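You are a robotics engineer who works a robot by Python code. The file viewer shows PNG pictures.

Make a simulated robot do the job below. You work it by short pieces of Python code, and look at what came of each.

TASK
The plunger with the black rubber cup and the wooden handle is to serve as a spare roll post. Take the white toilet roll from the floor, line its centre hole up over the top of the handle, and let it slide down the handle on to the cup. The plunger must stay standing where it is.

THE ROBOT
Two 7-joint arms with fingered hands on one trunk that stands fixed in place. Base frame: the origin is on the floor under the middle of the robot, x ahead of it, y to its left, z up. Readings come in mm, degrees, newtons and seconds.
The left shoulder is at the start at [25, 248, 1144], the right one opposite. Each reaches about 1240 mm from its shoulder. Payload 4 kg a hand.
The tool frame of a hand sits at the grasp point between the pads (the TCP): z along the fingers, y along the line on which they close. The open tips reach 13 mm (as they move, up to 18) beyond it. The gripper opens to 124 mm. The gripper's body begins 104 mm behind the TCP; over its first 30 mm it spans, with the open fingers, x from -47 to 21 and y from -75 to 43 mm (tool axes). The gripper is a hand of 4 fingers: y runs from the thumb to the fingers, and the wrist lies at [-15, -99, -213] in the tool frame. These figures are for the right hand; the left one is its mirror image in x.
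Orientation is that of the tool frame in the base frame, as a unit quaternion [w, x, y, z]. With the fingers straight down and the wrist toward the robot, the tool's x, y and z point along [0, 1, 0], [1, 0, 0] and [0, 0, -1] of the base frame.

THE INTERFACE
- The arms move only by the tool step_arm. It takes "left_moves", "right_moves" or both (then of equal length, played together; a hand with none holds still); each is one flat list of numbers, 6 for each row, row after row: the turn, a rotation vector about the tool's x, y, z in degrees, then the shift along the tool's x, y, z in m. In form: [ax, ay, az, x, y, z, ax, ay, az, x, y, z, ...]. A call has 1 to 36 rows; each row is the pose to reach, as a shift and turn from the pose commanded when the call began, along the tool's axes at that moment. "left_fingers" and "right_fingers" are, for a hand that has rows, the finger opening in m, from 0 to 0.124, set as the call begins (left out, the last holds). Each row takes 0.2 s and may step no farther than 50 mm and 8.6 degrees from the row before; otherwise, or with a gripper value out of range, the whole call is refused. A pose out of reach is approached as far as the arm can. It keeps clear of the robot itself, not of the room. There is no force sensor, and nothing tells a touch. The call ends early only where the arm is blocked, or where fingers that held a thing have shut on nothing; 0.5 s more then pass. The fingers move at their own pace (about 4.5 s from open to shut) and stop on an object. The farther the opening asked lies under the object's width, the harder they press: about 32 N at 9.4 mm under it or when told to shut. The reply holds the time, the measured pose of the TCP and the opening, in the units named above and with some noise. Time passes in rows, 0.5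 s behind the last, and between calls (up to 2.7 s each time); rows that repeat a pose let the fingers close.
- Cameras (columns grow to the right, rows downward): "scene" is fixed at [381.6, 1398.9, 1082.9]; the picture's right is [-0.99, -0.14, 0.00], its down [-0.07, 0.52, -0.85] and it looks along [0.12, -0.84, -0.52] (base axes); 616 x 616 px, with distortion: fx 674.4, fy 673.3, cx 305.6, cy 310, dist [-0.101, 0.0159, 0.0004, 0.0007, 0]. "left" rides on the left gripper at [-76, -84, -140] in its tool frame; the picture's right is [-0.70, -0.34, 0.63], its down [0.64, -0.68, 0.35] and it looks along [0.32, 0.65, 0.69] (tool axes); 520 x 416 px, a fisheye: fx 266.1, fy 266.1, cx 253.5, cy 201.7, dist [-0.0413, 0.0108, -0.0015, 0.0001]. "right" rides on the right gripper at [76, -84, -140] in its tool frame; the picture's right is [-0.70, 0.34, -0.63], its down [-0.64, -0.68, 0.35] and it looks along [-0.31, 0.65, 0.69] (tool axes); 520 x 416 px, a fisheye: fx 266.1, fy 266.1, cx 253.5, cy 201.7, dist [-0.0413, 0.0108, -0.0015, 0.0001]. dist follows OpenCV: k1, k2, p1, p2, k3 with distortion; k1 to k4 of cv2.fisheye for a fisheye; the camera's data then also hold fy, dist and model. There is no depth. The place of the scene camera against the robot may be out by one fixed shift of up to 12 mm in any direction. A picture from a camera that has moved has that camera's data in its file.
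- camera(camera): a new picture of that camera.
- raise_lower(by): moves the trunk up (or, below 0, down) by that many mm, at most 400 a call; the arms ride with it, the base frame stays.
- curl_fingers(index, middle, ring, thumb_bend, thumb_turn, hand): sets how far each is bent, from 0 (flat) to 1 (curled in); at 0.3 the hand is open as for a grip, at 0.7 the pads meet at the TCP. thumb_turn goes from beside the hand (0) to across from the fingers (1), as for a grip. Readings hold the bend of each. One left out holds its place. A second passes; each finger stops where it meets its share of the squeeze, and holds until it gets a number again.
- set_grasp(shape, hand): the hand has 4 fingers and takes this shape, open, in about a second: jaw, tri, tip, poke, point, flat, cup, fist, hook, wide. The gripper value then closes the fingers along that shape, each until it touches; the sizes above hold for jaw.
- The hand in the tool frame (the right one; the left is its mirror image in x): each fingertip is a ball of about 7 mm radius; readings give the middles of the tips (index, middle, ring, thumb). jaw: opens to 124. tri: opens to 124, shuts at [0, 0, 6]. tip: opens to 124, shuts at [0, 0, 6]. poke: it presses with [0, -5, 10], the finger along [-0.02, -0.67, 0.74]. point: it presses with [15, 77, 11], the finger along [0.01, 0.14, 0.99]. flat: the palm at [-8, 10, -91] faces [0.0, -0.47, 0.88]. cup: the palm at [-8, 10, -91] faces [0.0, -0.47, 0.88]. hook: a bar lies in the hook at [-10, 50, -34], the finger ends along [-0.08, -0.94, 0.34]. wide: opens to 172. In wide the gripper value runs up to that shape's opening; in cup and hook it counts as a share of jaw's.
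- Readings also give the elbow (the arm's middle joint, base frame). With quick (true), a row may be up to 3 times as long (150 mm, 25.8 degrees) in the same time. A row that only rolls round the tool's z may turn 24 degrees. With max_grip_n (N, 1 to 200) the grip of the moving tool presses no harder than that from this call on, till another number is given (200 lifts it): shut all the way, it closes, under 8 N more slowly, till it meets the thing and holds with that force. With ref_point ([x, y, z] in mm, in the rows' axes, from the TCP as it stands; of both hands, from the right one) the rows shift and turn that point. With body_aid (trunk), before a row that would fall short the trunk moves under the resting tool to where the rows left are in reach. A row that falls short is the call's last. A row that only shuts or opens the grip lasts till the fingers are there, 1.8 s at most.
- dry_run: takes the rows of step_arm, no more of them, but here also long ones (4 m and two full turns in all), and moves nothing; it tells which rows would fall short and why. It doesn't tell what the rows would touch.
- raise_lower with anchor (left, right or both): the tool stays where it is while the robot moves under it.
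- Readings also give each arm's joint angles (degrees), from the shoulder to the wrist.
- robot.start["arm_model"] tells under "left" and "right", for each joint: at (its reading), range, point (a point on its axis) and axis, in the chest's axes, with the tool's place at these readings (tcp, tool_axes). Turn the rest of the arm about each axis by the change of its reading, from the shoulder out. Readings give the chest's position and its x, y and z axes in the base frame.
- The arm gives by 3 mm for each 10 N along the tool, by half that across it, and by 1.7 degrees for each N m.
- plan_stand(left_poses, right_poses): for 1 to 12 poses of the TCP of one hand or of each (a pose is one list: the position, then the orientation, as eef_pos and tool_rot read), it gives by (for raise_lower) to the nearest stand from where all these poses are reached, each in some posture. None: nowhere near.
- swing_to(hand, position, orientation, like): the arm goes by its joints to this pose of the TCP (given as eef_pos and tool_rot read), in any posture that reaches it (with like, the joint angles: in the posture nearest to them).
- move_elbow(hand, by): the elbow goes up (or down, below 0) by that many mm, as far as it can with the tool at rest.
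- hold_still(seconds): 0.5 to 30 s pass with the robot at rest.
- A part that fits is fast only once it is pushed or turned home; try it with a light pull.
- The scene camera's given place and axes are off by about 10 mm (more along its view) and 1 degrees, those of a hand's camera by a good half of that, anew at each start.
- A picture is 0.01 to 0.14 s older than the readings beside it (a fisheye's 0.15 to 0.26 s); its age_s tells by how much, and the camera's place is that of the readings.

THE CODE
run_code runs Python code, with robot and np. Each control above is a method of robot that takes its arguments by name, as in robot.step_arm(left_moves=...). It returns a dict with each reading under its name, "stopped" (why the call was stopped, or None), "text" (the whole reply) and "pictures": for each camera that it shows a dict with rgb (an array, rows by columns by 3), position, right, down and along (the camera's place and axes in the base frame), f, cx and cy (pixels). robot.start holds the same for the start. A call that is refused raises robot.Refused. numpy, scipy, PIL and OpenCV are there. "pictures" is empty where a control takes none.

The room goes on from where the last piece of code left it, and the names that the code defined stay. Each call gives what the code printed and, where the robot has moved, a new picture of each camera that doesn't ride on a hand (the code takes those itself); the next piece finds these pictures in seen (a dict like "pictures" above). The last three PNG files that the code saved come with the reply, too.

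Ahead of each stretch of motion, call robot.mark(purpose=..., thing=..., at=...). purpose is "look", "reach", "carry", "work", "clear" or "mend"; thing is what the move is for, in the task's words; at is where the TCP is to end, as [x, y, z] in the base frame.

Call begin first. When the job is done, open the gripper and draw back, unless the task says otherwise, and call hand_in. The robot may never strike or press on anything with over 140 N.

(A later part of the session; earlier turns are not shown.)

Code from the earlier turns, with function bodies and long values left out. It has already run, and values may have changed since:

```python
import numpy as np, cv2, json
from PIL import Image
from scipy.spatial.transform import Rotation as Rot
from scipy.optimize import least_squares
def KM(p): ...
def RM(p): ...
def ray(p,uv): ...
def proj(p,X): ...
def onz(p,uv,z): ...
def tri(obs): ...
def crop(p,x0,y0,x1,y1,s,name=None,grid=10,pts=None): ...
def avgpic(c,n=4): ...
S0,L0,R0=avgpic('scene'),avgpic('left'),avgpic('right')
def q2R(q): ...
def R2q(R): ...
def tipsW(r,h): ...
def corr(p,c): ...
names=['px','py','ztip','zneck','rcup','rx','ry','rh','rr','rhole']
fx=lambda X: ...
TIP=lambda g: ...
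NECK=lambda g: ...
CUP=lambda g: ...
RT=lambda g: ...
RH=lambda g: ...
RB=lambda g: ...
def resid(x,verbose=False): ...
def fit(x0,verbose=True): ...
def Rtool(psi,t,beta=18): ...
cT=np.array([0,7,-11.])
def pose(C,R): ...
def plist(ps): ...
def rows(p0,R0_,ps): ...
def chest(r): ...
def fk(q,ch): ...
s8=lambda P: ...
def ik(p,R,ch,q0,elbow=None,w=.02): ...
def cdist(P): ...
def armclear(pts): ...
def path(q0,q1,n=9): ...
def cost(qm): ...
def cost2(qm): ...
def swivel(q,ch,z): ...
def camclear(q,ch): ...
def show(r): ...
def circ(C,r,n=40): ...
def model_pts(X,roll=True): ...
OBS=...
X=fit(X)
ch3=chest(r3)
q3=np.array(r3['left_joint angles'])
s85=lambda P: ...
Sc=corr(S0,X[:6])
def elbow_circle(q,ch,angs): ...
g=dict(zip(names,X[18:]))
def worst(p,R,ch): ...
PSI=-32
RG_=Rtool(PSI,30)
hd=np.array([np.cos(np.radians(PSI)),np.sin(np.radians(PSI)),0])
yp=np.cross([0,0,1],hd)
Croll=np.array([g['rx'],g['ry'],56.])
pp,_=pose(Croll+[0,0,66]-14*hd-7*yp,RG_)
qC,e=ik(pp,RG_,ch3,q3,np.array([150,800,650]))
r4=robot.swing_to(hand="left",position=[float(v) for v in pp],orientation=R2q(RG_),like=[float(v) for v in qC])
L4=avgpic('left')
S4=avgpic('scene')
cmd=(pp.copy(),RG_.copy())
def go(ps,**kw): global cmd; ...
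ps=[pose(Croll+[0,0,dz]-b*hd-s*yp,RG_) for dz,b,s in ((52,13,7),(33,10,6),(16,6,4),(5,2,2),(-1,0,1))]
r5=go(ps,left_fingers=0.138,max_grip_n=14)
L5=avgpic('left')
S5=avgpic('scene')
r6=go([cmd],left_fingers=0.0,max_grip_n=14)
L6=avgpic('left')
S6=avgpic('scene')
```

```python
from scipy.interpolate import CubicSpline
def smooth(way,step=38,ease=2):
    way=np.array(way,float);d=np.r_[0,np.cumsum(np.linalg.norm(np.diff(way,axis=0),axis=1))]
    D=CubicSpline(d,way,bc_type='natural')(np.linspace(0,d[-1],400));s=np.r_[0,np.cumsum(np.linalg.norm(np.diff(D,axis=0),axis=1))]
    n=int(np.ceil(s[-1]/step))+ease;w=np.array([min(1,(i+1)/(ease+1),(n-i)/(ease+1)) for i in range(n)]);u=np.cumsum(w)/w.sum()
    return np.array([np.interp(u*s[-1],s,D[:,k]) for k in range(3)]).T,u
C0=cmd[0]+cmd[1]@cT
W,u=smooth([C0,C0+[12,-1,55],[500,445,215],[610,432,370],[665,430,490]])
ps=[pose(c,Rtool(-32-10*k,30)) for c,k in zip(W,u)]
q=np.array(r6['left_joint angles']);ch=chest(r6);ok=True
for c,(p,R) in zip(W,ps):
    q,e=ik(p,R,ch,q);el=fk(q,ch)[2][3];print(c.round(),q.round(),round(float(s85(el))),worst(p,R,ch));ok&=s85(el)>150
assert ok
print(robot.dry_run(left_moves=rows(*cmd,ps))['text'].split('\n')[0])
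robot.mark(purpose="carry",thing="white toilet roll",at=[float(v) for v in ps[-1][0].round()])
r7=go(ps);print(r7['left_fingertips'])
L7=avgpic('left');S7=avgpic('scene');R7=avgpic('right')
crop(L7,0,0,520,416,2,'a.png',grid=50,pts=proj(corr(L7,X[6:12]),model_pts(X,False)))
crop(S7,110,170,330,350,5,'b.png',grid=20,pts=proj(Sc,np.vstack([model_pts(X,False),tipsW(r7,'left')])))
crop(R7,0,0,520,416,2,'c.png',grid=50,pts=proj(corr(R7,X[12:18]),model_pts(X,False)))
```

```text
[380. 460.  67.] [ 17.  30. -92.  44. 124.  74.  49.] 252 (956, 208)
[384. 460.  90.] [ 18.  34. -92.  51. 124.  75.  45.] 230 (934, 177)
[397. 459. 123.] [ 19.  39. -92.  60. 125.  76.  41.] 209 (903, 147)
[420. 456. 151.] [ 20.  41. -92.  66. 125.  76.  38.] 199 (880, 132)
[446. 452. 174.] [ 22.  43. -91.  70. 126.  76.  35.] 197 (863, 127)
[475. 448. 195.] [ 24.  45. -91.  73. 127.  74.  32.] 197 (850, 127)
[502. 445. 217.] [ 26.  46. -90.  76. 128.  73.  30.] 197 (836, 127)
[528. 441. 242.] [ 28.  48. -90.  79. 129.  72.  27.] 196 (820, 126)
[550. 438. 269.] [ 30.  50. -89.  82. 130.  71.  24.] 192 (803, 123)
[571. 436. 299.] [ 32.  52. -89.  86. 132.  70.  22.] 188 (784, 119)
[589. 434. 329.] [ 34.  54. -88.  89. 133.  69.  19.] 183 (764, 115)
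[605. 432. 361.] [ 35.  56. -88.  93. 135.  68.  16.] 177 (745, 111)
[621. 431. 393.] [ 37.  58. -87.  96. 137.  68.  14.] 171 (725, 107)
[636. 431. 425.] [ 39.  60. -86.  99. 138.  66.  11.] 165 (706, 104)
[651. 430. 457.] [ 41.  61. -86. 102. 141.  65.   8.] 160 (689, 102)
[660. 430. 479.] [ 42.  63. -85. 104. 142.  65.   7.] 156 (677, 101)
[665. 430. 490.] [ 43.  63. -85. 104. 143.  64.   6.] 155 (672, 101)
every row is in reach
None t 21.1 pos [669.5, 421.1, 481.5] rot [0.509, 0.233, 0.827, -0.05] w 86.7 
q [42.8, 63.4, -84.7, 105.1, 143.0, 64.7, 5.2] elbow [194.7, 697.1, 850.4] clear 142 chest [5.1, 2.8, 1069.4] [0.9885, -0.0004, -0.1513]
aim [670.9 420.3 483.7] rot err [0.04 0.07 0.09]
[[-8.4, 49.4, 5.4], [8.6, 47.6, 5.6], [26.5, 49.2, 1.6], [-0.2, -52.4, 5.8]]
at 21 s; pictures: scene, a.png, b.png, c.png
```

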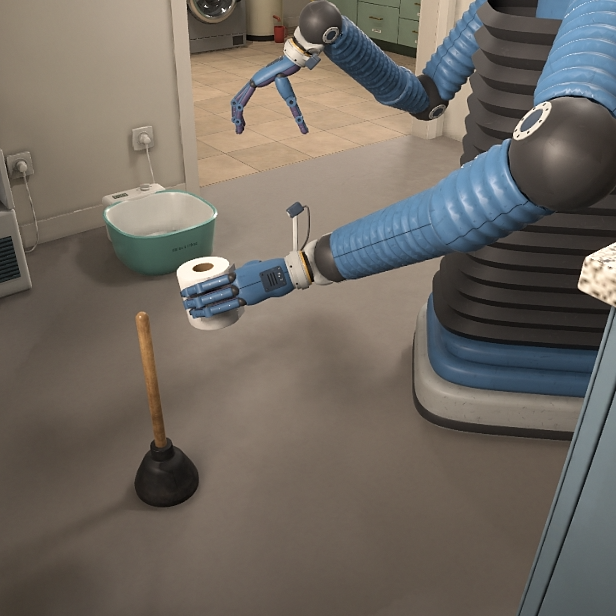

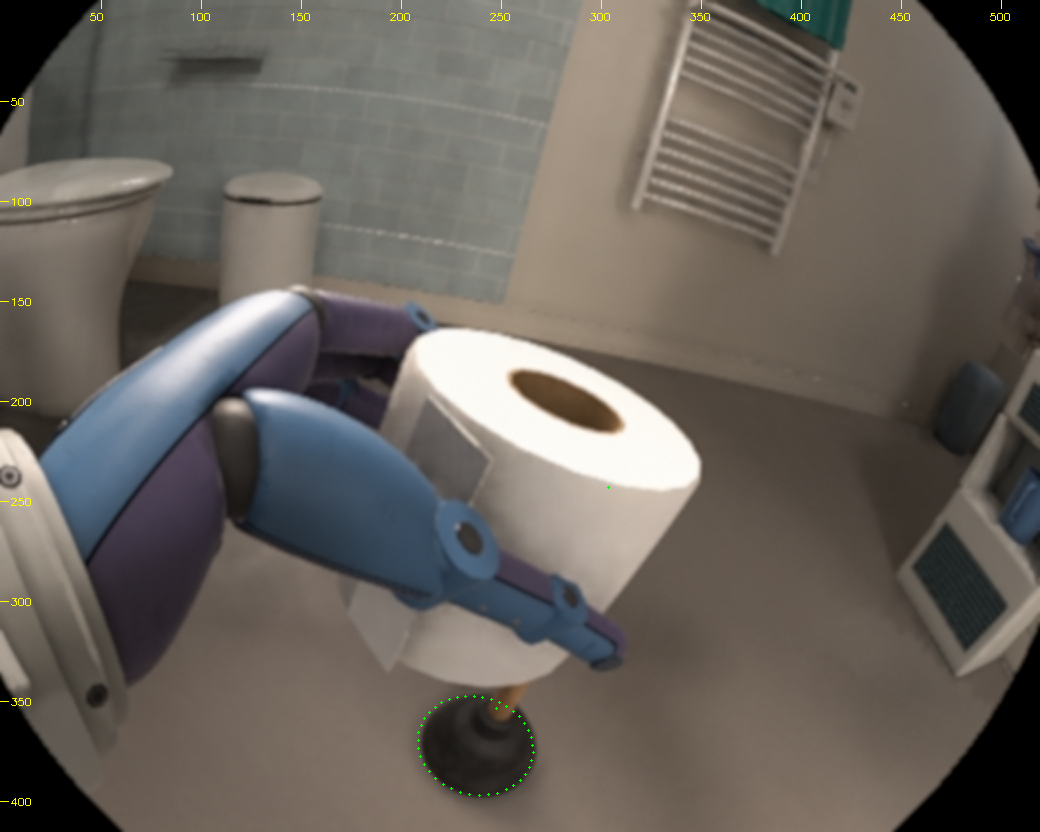

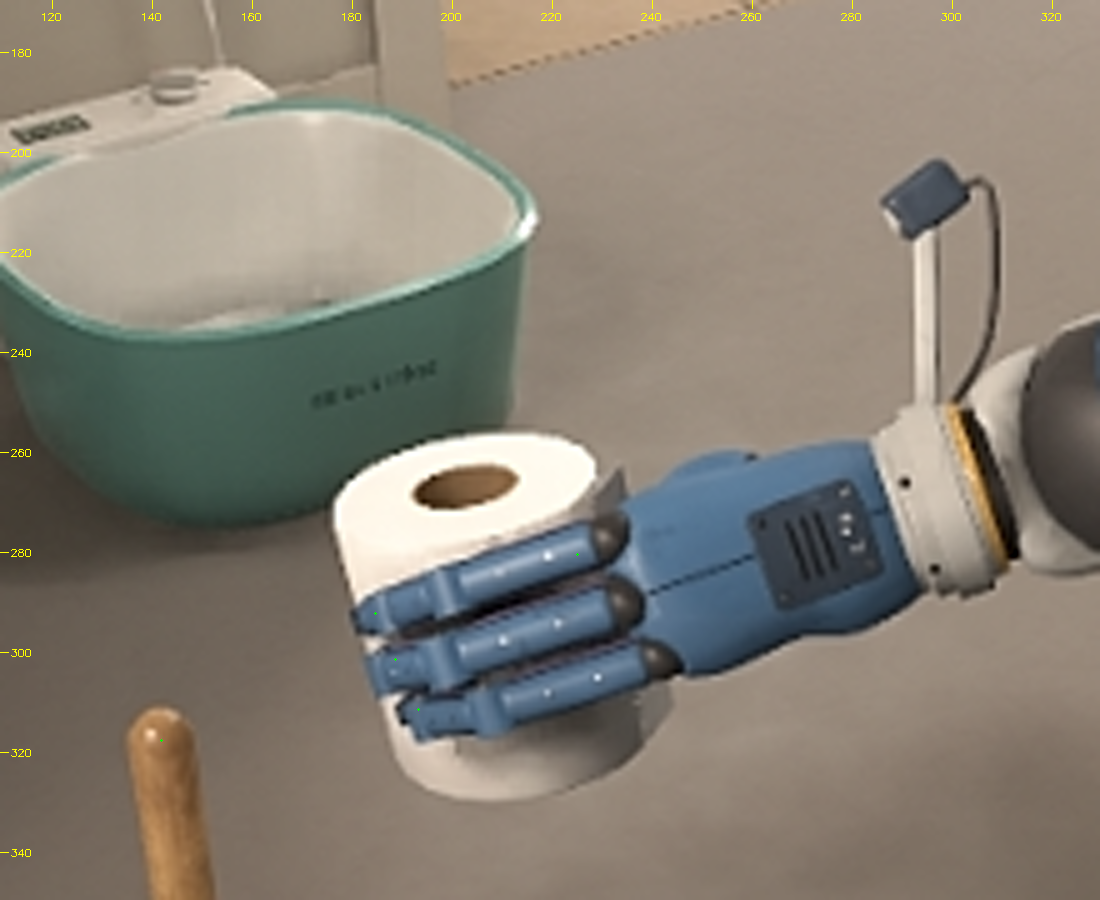

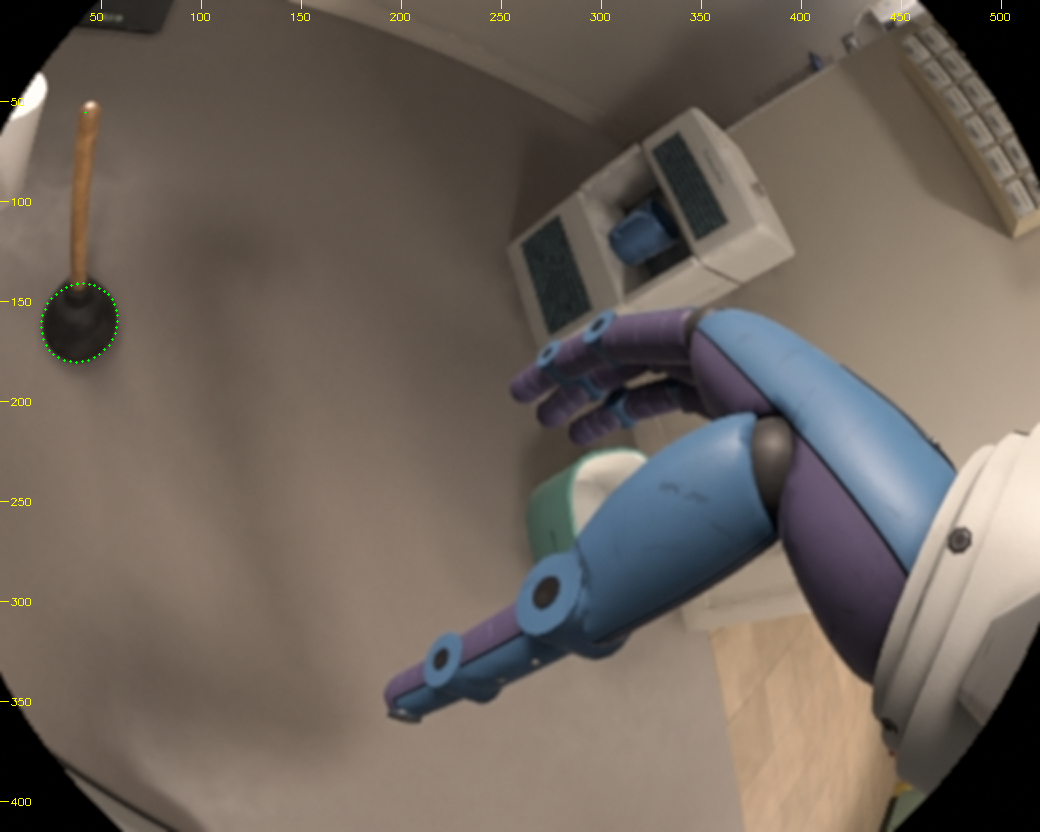

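```python
from scipy.ndimage import map_coordinates, gaussian_filter1d
def edges(p,uv,search=5,minc=5,closed=True):
    G=p['rgb'].astype(float).mean(2);uv=np.array(uv);t=np.roll(uv,-1,0)-np.roll(uv,1,0) if closed else np.gradient(uv,axis=0)
    t/=np.linalg.norm(t,axis=1)[:,None];n=np.c_[t[:,1],-t[:,0]];s=np.arange(-search,search+.01,.1);out=[]
    for a,b in zip(uv,n):
        P_=a+s[:,None]*b;v=map_coordinates(G,[P_[:,1],P_[:,0]],order=1,mode='nearest');d=np.abs(gaussian_filter1d(v,7,order=1,mode='nearest'))*10;i=d.argmax()
        if d[i]>minc and 5<i<len(s)-6: out.append(P_[i])
    return np.array(out)
g=dict(zip(names,X[18:]));ims=[]
for p in (L4,L5):
    c=corr(p,X[6:12]);e1=edges(p,proj(c,circ(*RT(g),24)),8);e2=edges(p,proj(c,circ(*RH(g),12)),6)
    if p is L4: e1=e1[(e1[:,1]-230)<(e1[:,0]-215)*1.1]
    else: e1=e1[~((e1[:,0]>200)&(e1[:,0]<250)&(e1[:,1]>200))]
    OBS+=[('left',p,'c',RT,e1,1.),('left',p,'c',RH,e2,1.)]
    ims.append(crop(p,170,140,370,340,3,pts=np.vstack([e1,e2]),grid=0))
Image.fromarray(np.hstack(ims)).save('a.png')
X=fit(X);Sc=corr(S0,X[:6])
crop(L7,160,150,365,400,5,'b.png');crop(S7,165,245,255,340,11,'c.png')
```

```text
scene p [ 0.1 -0.6]
scene p [0.3 0.6]
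scene p [-0.4 -0.2]
scene p [0.  0.4]
left p [-1.8 -2. ]
left p [-1.7 -2. ]
left p [-2.9 -1.2]
left p [-4.4 -0.9]
right p [-0.5 -0.1]
right p [-0.3 -0.3]
right p [ 1.  -0.3]
right p [-0.1  2.6]
scene p [-0.2 -0.1]
scene p [-0.4 -0.1]
left p [0.1 0. ]
left p [-0.5  0.2]
right p [-0.8 -0.2]
right p [ 0.1 -0.3]
scene c [ 0.5 -0.2  0.2  0.6  0.4  0.   0.1]
left c [-0.4 -0.6 -0.4 -0.2  0.1  0.2  0.3  0.7]
right c [ 0.2 -0.1  0.   0.1 -0.  -0.8 -0.5]
scene c [0.9 0.6 0.4 0.5 0.5 0.2 0.3 0.  0.8 0.7]
scene c [0.3 0.6 0.6 0. ]
scene c [0.7 0.6 0.6 0.3 0.3]
left c [0.8 0.5 1.1 0.6 1.1 1.2 0.9 0.4]
left c [-0.2  0.2  0.3  0.1]
left p [0.5 0.3]
left p [0.2 0.5]
left c [ 0.2 -0.3 -0.7 -0.6 -0.4 -0.2  0.4]
left c [0.7 1.2 1.2 1.1 1.3 0.9 0.4 0.3]
left c [-0.1  0.7  0.7 -0.2]
left p [0.8 0.1]
left p [-0.3 -0. ]
left c [ 0.2  0.1  0.2  0.1  0.1 -0.1]
left c [ 1.5  2.2  1.4  0.8  0.5 -0.3 -0.1  0.1 -0.6 -0.3  0.1]
left c [ 1.3  1.  -0.5 -0.3  1.3  0.2 -0.9  0.4]
left c [-1.  -1.2 -1.6 -1.9 -2.2 -2.5 -3.1  1.6  1.3  1.   0.3 -0.3 -0.6]
left c [-1.1 -1.6 -2.  -2.5 -2.1 -1.2 -0.7  0.7  2.   2.5  2.1  0.3]
left c [ 0.2  0.2  0.3  0.3  0.2  0.3 -0.2  0.3 -0.1  0.1 -0.6 -0.5 -0.8 -1.4
 -1.6 -1.7 -1.6 -1.2 -0.9 -0.4 -0.3  0.2]
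left c [-0.  -0.1  0.2  0.5  0.3  0.1 -0.3 -0.8 -0.9 -1.  -1.7  0.1]
[[ 9.27  4.68 16.66 -0.83  0.52 -0.22]
 [ 1.01  4.18 -5.56  0.22 -0.34  0.87]
 [ 0.2  -2.01 -7.37  0.56  0.19 -0.25]]
{'px': (791.9, 1.0), 'py': (435.3, 0.8), 'ztip': (419.1, 1.0), 'zneck': (114.8, 1.7), 'rcup': (67.2, 0.7), 'rx': (380.6, 0.7), 'ry': (459.7, 0.8), 'rh': (94.1, 0.8), 'rr': (49.9, 0.2), 'rhole': (19.6, 0.2)}
at 21 s; pictures: a.png, b.png, c.png
```

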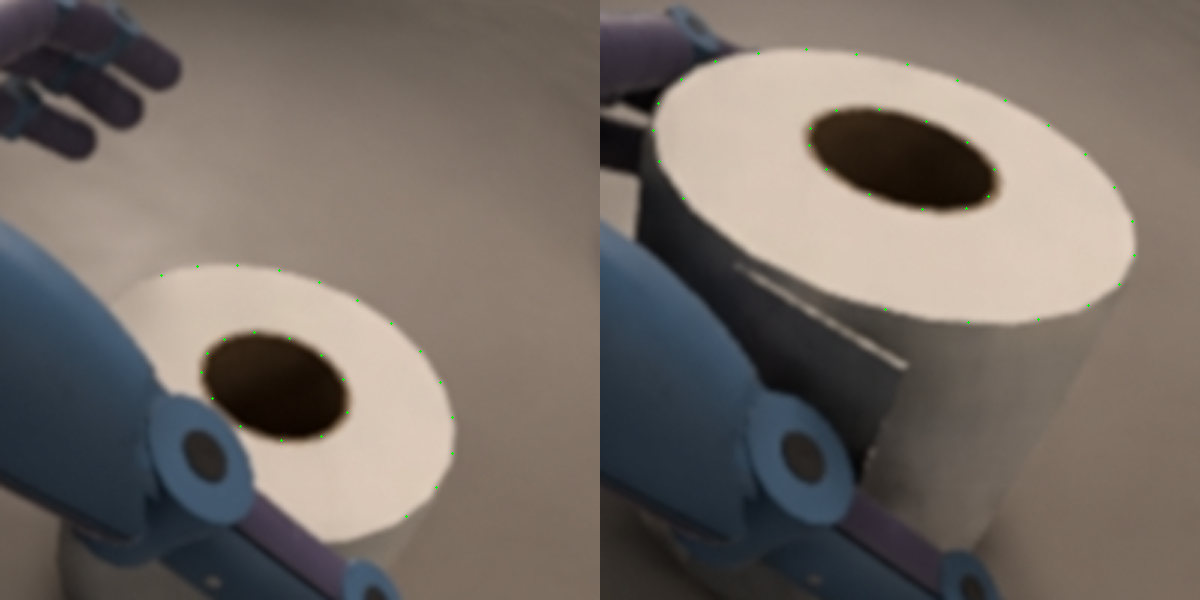

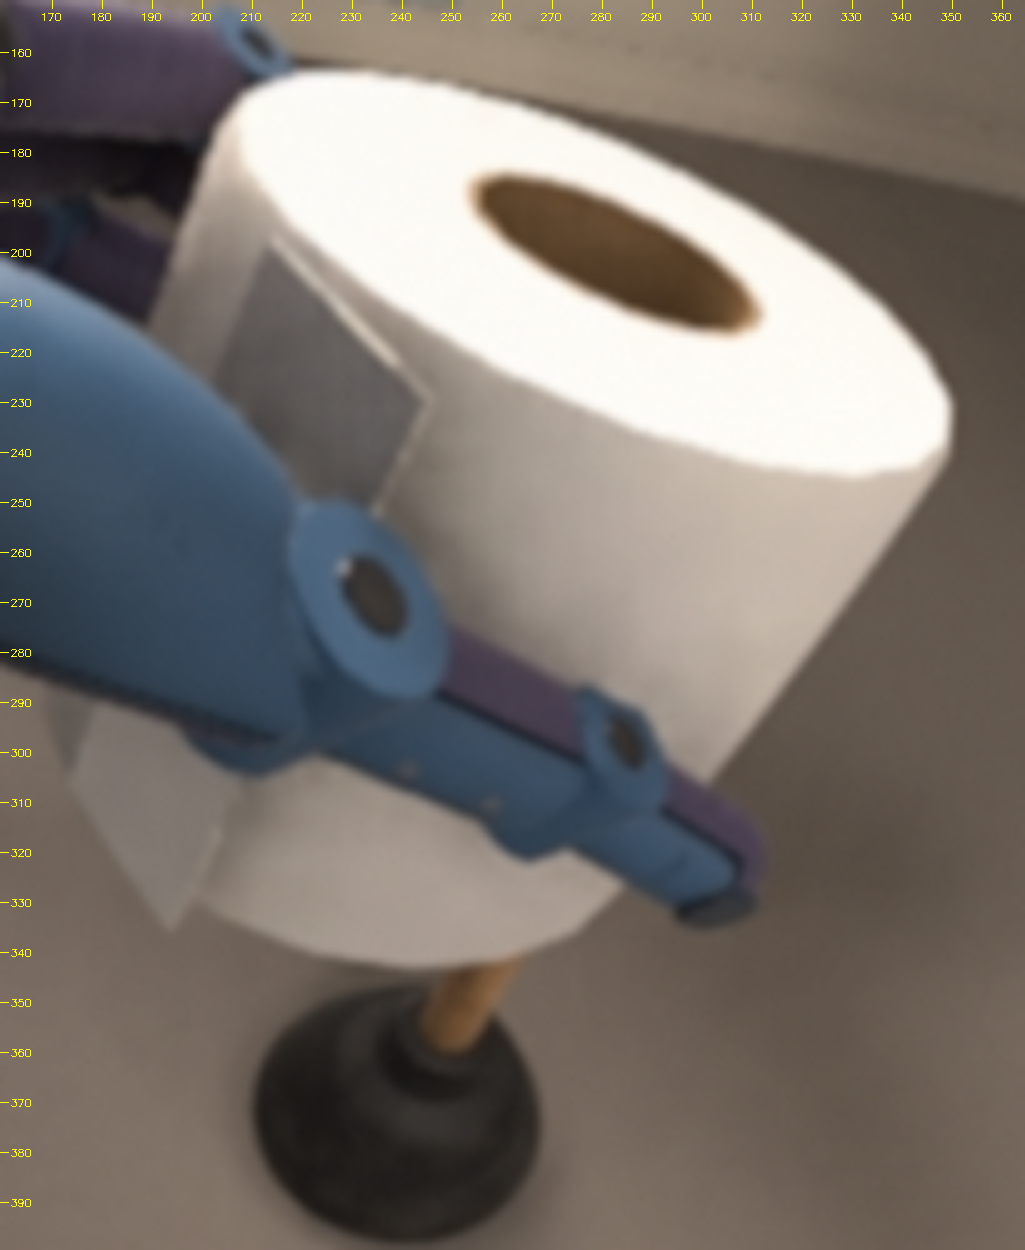

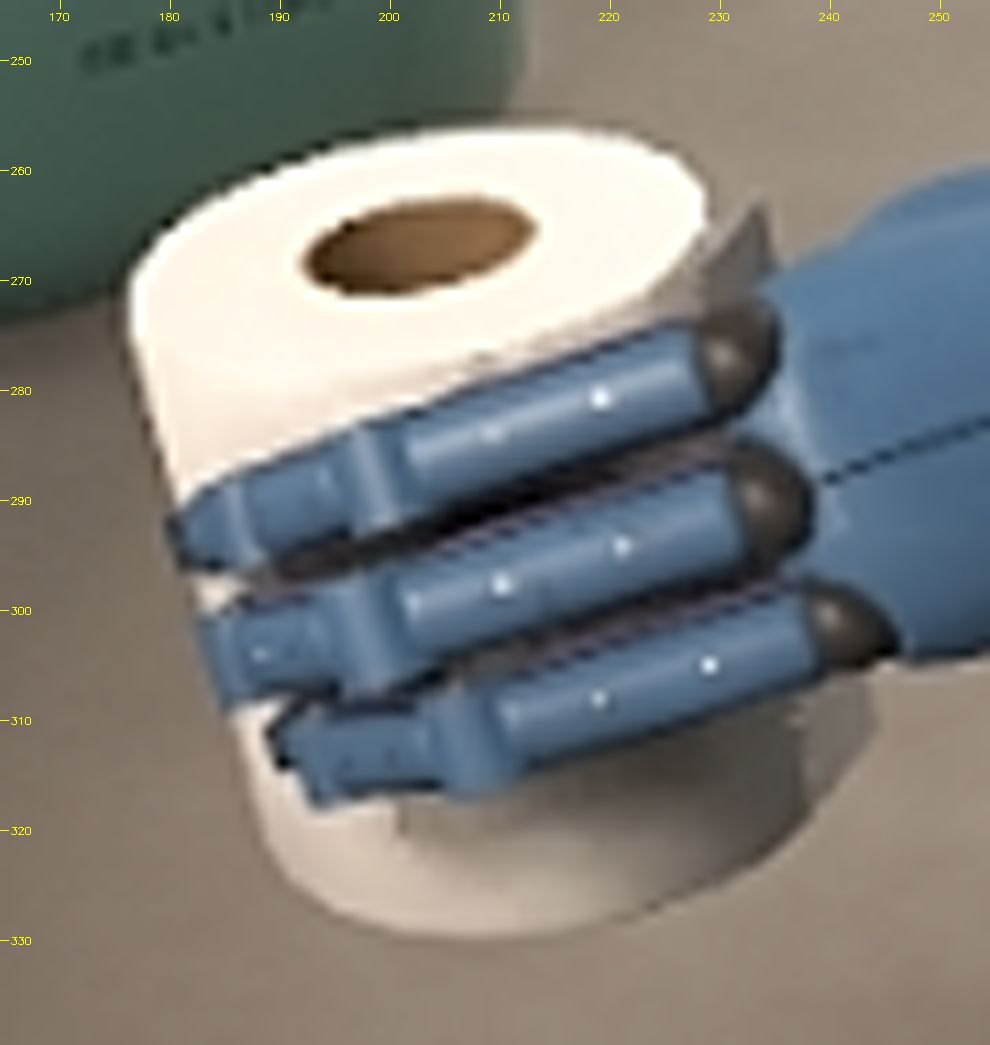

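```python
OBS+=[('left',L7,'p',NECK,(249.7,354.8),1),
('left',L7,'c',CUP,[(210.3,371),(213.5,383),(223,393.5),(240,398),(255,394),(265,384.5),(268,374)],1)]
X=fit(X,False);Sc=corr(S0,X[:6])
from scipy.spatial import cKDTree, ConvexHull
def ecyl(v,which,n=360):
    # v: centre(3) tilt(2) a b phi h k
    R=Rot.from_rotvec(np.radians([v[3],v[4],0])).as_matrix()@Rot.from_euler('z',v[7],degrees=True).as_matrix()
    t=np.linspace(0,2*np.pi,n,endpoint=False);k=v[9] if which in('hole','bhole') else 1;z=v[8]/2*(-1 if which in('bot','bhole') else 1)
    return v[:3]+np.c_[k*v[5]*np.cos(t),k*v[6]*np.sin(t),z+0*t]@R.T
def polyd(Pg,uv):
    A=Pg;B=np.roll(Pg,-1,0);D=B-A;Ln=(D**2).sum(1);out=[]
    for u in uv:
        t=np.clip(((u-A)*D).sum(1)/Ln,0,1);E=u-A-t[:,None]*D;i=(E**2).sum(1).argmin();out.append((E[i,0]*D[i,1]-E[i,1]*D[i,0])/np.sqrt(Ln[i]))
    return np.array(out)
def curve(c,v,w):
    if w=='hull':
        U=proj(c,np.vstack([ecyl(v,'top',180),ecyl(v,'bot',180)]));return U[ConvexHull(U).vertices]
    return proj(c,ecyl(v,w,180))
def fitroll(data,v0):
    def f(v): return np.concatenate([polyd(curve(c,v,w),np.array(uv,float))/sg for c,w,uv,sg in data]+[[(v[8]-94.5)/3,(v[9]-.392)/.01]])
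    s=least_squares(f,v0,x_scale=[1,1,1,1,1,1,1,5,1,.01]);sd=np.sqrt(np.diag(np.linalg.pinv(s.jac.T@s.jac)))
    print(s.x.round(2),sd.round(2),'rms',np.sqrt(np.mean(s.fun**2)).round(2));return s.x
L7c=corr(L7,X[6:12])
D7=[(L7c,'top',[(226,163.7),(250,166.5),(280,175.5),(310,191.5),(335,210),(350.2,232),(343,242.5),(330,244.7),(310,242.3),(287,235.5),(260,224),(235,208.5),(216,192),(208,176)],1),
(L7c,'hole',[(253.7,187.5),(262,184),(283,189),(303,201),(312,213),(304,216.6),(283,212),(263,200.5)],1),
(L7c,'hull',[(202.5,177),(190,213),(205,331.5),(220,338.7),(243,343.3),(263,340.5),(276,335),(305,302.5),(325,275),(345,247)],1),
(Sc,'top',[(176.2,271.5),(181,264.5),(195,258),(212,256),(223,257.8),(228.8,263.5)],.5),
(Sc,'hole',[(192,268.2),(197,263.8),(207,262.4),(213.3,265.3),(208,269.8),(198,271.5)],.5),
(Sc,'hull',[(177.2,278),(179.7,287),(187.3,315),(190.3,323.7),(197,328.2),(208,329.9),(222,327.7),(233,322.7),(238,317.5)],.5)]
v7=fitroll(D7,np.array([665,430,480,0,8,52,44,-40,94.5,.39]))
M7=np.vstack([ecyl(v7,w,50) for w in('top','hole','bot')])
crop(L7,160,150,365,400,4,'b.png',pts=proj(L7c,M7));crop(S7,165,245,255,340,9,'c.png',pts=proj(Sc,M7));crop(R7,0,20,70,120,9,'a.png',pts=proj(corr(R7,X[12:]),np.vstack([M7,model_pts(X,False)])))
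```

```text
[[ 9.52  4.92 15.11 -0.82  0.49 -0.19]
 [ 0.75  4.   -5.38  0.24 -0.34  0.94]
 [ 0.04 -2.17 -7.04  0.52  0.24 -0.2 ]]
{'px': (793.2, 0.9), 'py': (435.0, 0.8), 'ztip': (418.6, 1.0), 'zneck': (114.0, 1.6), 'rcup': (67.6, 0.6), 'rx': (380.8, 0.7), 'ry': (460.3, 0.7), 'rh': (94.0, 0.8), 'rr': (50.0, 0.2), 'rhole': (19.6, 0.2)}
[666.89 427.37 477.56   3.66   9.94  51.07  44.11 -44.06  92.94   0.4 ] [0.27 0.27 0.29 0.28 0.29 0.36 0.36 2.28 0.5  0.01] rms 1.14
at 21 s; pictures: b.png, c.png, a.png
```

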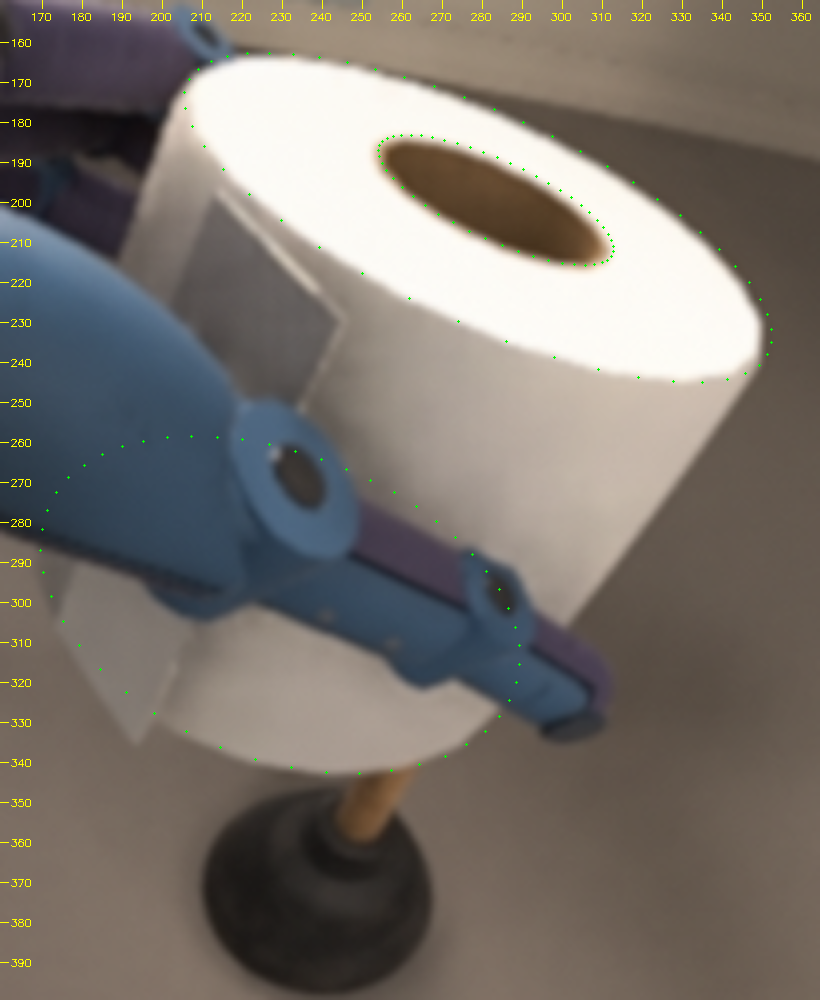

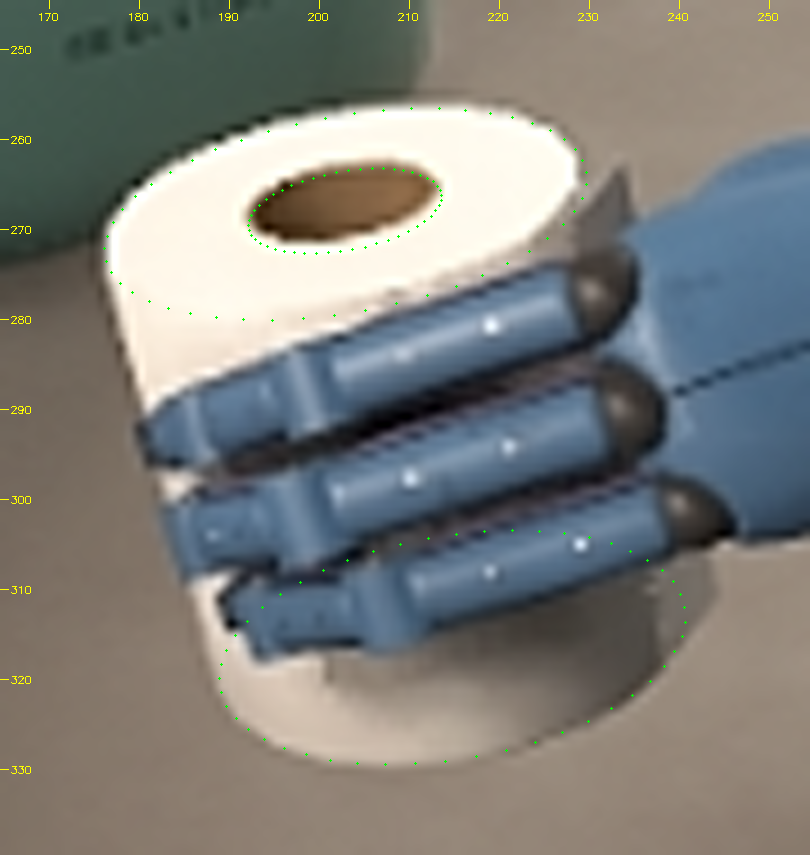

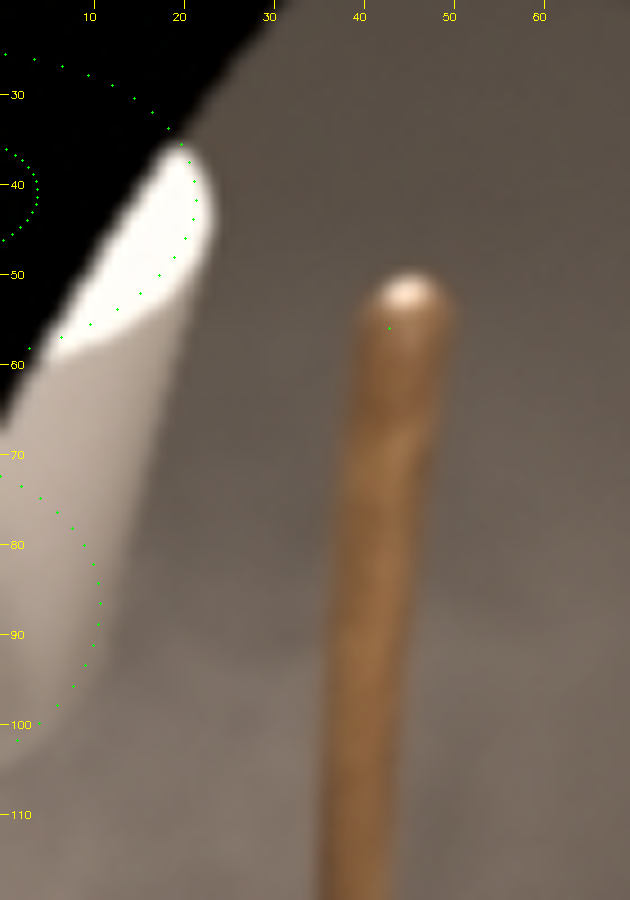

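```python
g=dict(zip(names,X[18:]))
def relposes(v,centres,us,full=1.0):
    # move the measured roll centre through 'centres' while taking its lean out
    rv=-np.radians([v[3],v[4],0])*full;out=[]
    for c,u in zip(centres,us):
        D=Rot.from_rotvec(rv*u).as_matrix();out.append((np.array(c)+D@(cmd[0]-v[:3]),D@cmd[1]))
    return out
W,u=smooth([v7[:3],[700,429,503],[755,433,512],[g['px'],g['py'],502]],step=28)
ps=relposes(v7,W,np.minimum(1,u*1.3))
q=np.array(r7['left_joint angles'])
for c,(p,R) in zip(W,ps):
    q,e=ik(p,R,ch,q);print(c.round(),q.round(),round(armclear(fk(q,ch)[2])))
print(robot.dry_run(left_moves=rows(*cmd,ps))['text'].split('\n')[0])
robot.mark(purpose="carry",thing="white toilet roll",at=[float(v) for v in ps[-1][0].round()])
r8=go(ps,max_grip_n=8);print(r8['left_fingertips'])
L8=avgpic('left');S8=avgpic('scene');R8=avgpic('right')
def carry_v(v,ra,rb):
    Ra,Rb=q2R(ra['left_tool_rot']),q2R(rb['left_tool_rot']);D=Rb@Ra.T;w=v.copy()
    w[:3]=np.array(rb['left_eef_pos'])+D@(v[:3]-ra['left_eef_pos'])
    a=D@Rot.from_rotvec(np.radians([v[3],v[4],0])).apply([0,0,1]);w[3],w[4]=np.degrees([-a[1],a[0]]);return w
v8=carry_v(v7,r7,r8);print(v8.round(1))
L8c=corr(L8,X[6:12]);R8c=corr(R8,X[12:])
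M8=np.vstack([ecyl(v8,w,50) for w in('top','hole','bot')]+[model_pts(X,False)])
crop(L8,140,150,365,416,4,'b.png',pts=proj(L8c,M8));crop(S8,95,225,185,340,9,'c.png',pts=proj(Sc,M8));crop(R8,0,0,100,100,9,'a.png',pts=proj(R8c,M8))
```

```text
[674. 428. 484.] [ 43.  63. -84. 104. 143.  64.   6.] 145
[688. 428. 495.] [ 44.  63. -84. 104. 142.  64.   7.] 149
[712. 430. 508.] [ 45.  62. -83. 102. 141.  63.   9.] 158
[739. 432. 513.] [ 45.  60. -82.  98. 139.  61.  12.] 171
[767. 434. 510.] [ 46.  58. -81.  94. 137.  60.  14.] 189
[784. 435. 505.] [ 47.  56. -81.  91. 137.  59.  15.] 202
[793. 435. 502.] [ 47.  56. -81.  90. 137.  58.  15.] 208
every row is in reach
None t 22.9 pos [796.5, 427.9, 509.9] rot [0.585, 0.222, 0.778, -0.057] w 86.7 
q [47.6, 56.2, -81.4, 91.4, 137.3, 58.4, 13.8] elbow [248.9, 661.4, 825.8] clear 205 chest [5.6, 2.7, 1069.8] [0.9885, -0.0003, -0.1514]
aim [796.1 428.3 509.2] rot err [ 0.08  0.18 -0.15]
[[-8.4, 49.4, 5.4], [8.6, 47.6, 5.6], [26.5, 49.2, 1.6], [0.9, -52.0, 6.7]]
[794.7 433.9 505.2   0.1   0.1  51.1  44.1 -44.1  92.9   0.4]
at 23 s; pictures: scene, b.png, c.png, a.png
```

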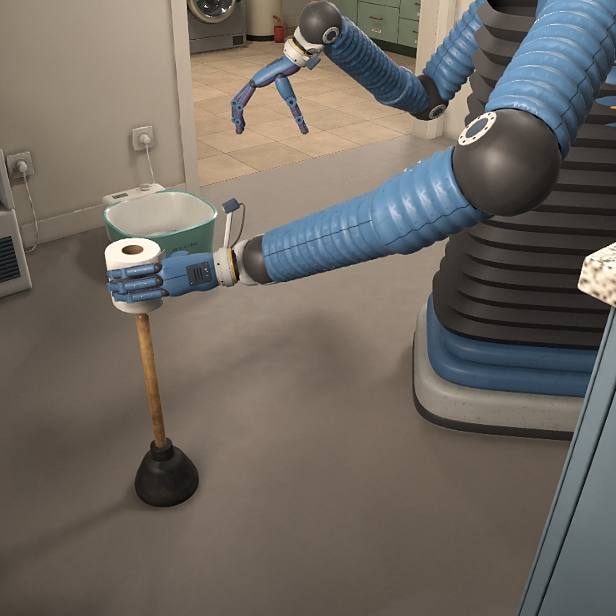

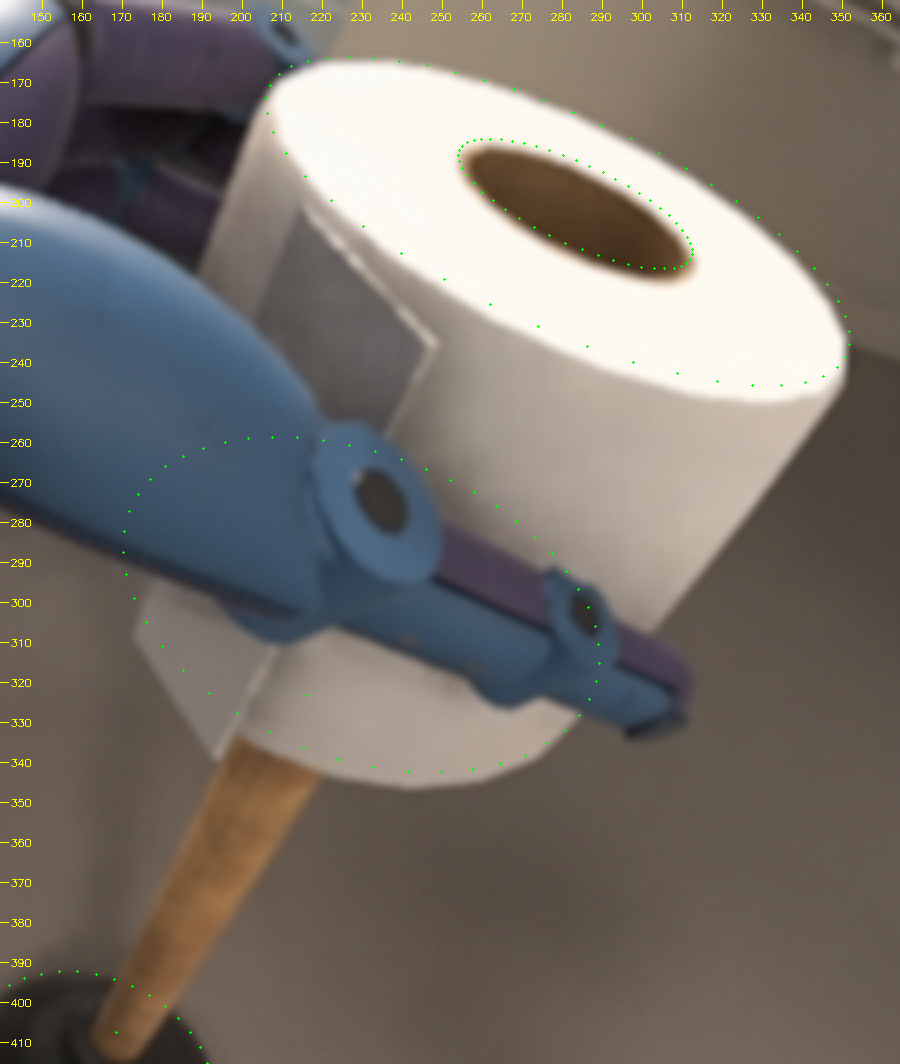

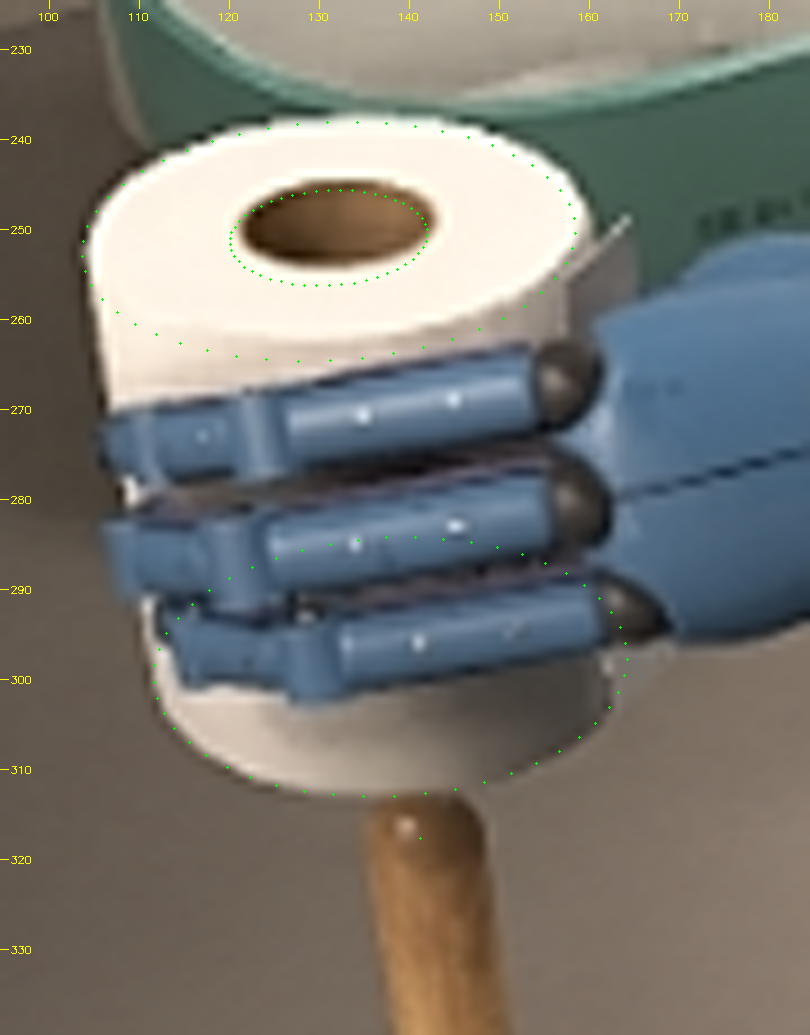

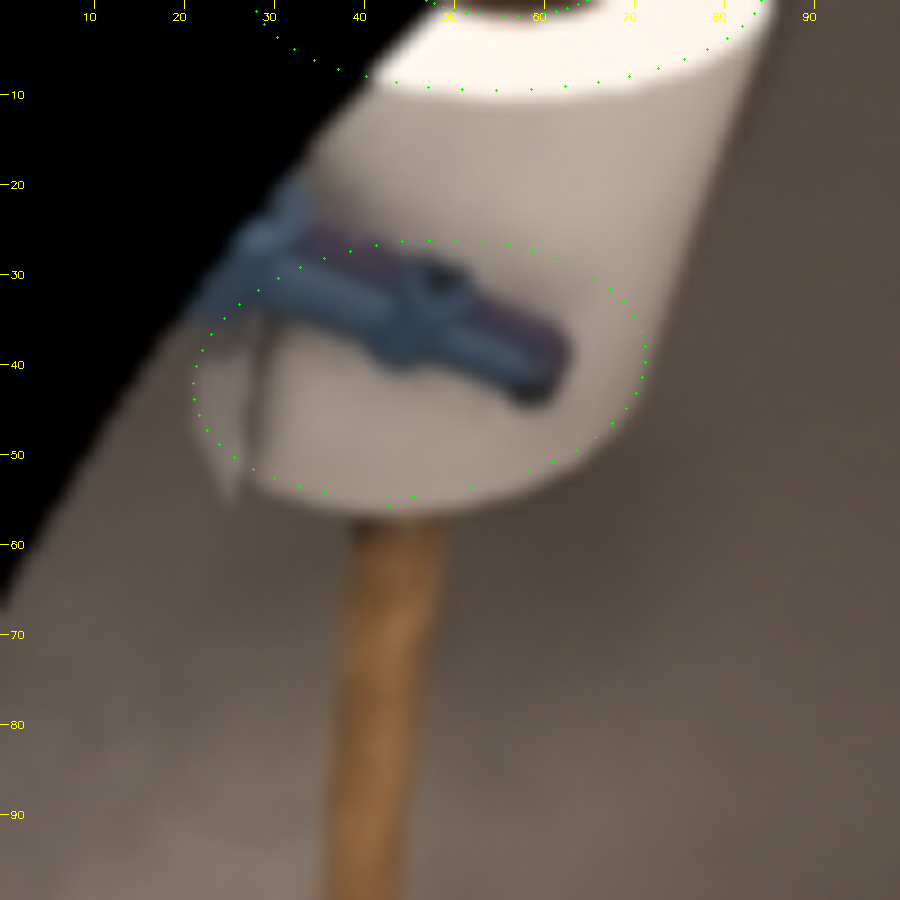

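```python
D8=[(L8c,'top',[(226,164.3),(250,167.5),(280,177),(310,194),(335,213.5),(351.5,237),(344,247.7),(331,250),(311,247.5),(287,240),(260,228),(235,211),(216,194),(208.3,177)],1),
(L8c,'hole',[(254.7,190),(263,186.5),(283,191.5),(304,204),(313.3,216.5),(305,220.2),(283,215),(263,202.5)],1),
(L8c,'hull',[(202.8,178),(190,215),(203,335),(220,342.7),(243,346.6),(263,344),(275,338.3),(305,304.7),(325,278.5),(345,252.3)],1),
(Sc,'top',[(104.2,252),(108,245),(120,239.3),(135,237.3),(150,239.6),(159.5,248),(152,256.8),(130,262)],.5),
(Sc,'hole',[(121.2,250),(126,245.7),(134,244.5),(143,248.7),(138,253),(130,254.3)],.5),
(Sc,'hull',[(105.3,260),(106.6,268),(111,298),(113,304.5),(120,310),(135,313.1),(150,310.8),(158,307),(162.3,302.5)],.5)]
# snap the hand-picked points to the picture's edges
def snap(p,c,v,w,uv,search):
    Pg=curve(c,v,w);out=[]
    for u_ in np.array(uv,float):
        A=Pg;Dd=np.roll(Pg,-1,0)-A;t=np.clip(((u_-A)*Dd).sum(1)/(Dd**2).sum(1),0,1);i=((u_-A-t[:,None]*Dd)**2).sum(1).argmin();d=Dd[i]/np.linalg.norm(Dd[i])
        e=edges(p,[u_-d*.5,u_,u_+d*.5],search,2,False);out.append(e.mean(0) if len(e) else u_)
    return np.array(out)
D8=[(c,w,snap(L8 if c is L8c else S8,c,v8,w,uv,3 if c is L8c else 2),sg) for c,w,uv,sg in D8]
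v8=fitroll(D8,v8)
eL=edges(L8,np.linspace([193.5,343],[172,389],8),4,2,False);eR=edges(L8,np.linspace([216,348],[186,393],8),4,2,False)
az=lambda c,uv:np.degrees(np.arctan2(ray(c,uv)[:,1],ray(c,uv)[:,0]))
aL,aR=az(L8c,eL),az(L8c,eR);print(aL.round(1),aR.round(1))
def offs(c,a,v):
    n=np.array([-np.sin(np.radians(a)),np.cos(np.radians(a)),0]);return n[:2].round(2),[round(float((ecyl(v,w).mean(0)-c['position'])@n),1) for w in('bhole','hole')]
aH=(aL[:4].mean()+aR[:4].mean())/2
print('left cam',offs(L8c,aH,v8),'handle dia',np.radians(aL.mean()-aR.mean())*np.linalg.norm((v8[:3]-L8c['position'])[:2]))
aS=az(Sc,[(141.7,317.7)])[0];print('scene',offs(Sc,aS,v8))
dd=lambda a:np.array([np.cos(np.radians(a)),np.sin(np.radians(a))])
t=np.linalg.solve(np.c_[dd(aS),-dd(aH)],(L8c['position']-Sc['position'])[:2]);H=Sc['position'][:2]+t[0]*dd(aS);print('handle',H,g['px'],g['py'])
print('bottom hole',ecyl(v8,'bhole').mean(0),'top',ecyl(v8,'hole').mean(0))
M8=np.vstack([ecyl(v8,w,50) for w in('top','hole','bot','bhole')]+[np.linspace([*H,115],[*H,600],60)])
crop(L8,140,150,365,416,4,'b.png',pts=np.vstack([proj(L8c,M8),eL,eR]));crop(S8,95,225,185,340,9,'c.png',pts=proj(Sc,M8));crop(R8,0,0,100,100,9,'a.png',pts=proj(R8c,M8))
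```

```text
[792.68 432.66 505.16   1.17   0.85  51.64  45.13 -40.25  93.23   0.39] [0.3  0.25 0.28 0.25 0.28 0.38 0.33 2.17 0.51 0.01] rms 1.16
[25.8 25.8 25.5 25.6 25.8 25.7 26.  25.5] [18.1 18.1 17.9 17.9 18.1 17.8 17.8 19.1]
left cam (array([-0.37,  0.93]), [1.4, -0.9]) handle dia 20.527238126456908
scene (array([0.92, 0.4 ]), [-0.9, -0.4])
handle [793.33842864 432.69563943] 793.1715036792707 435.004508509383
bottom hole [791.98599287 433.61075029 458.56218826] top [793.3669861  431.70199906 551.76735968]
at 23 s; pictures: b.png, c.png, a.png
```

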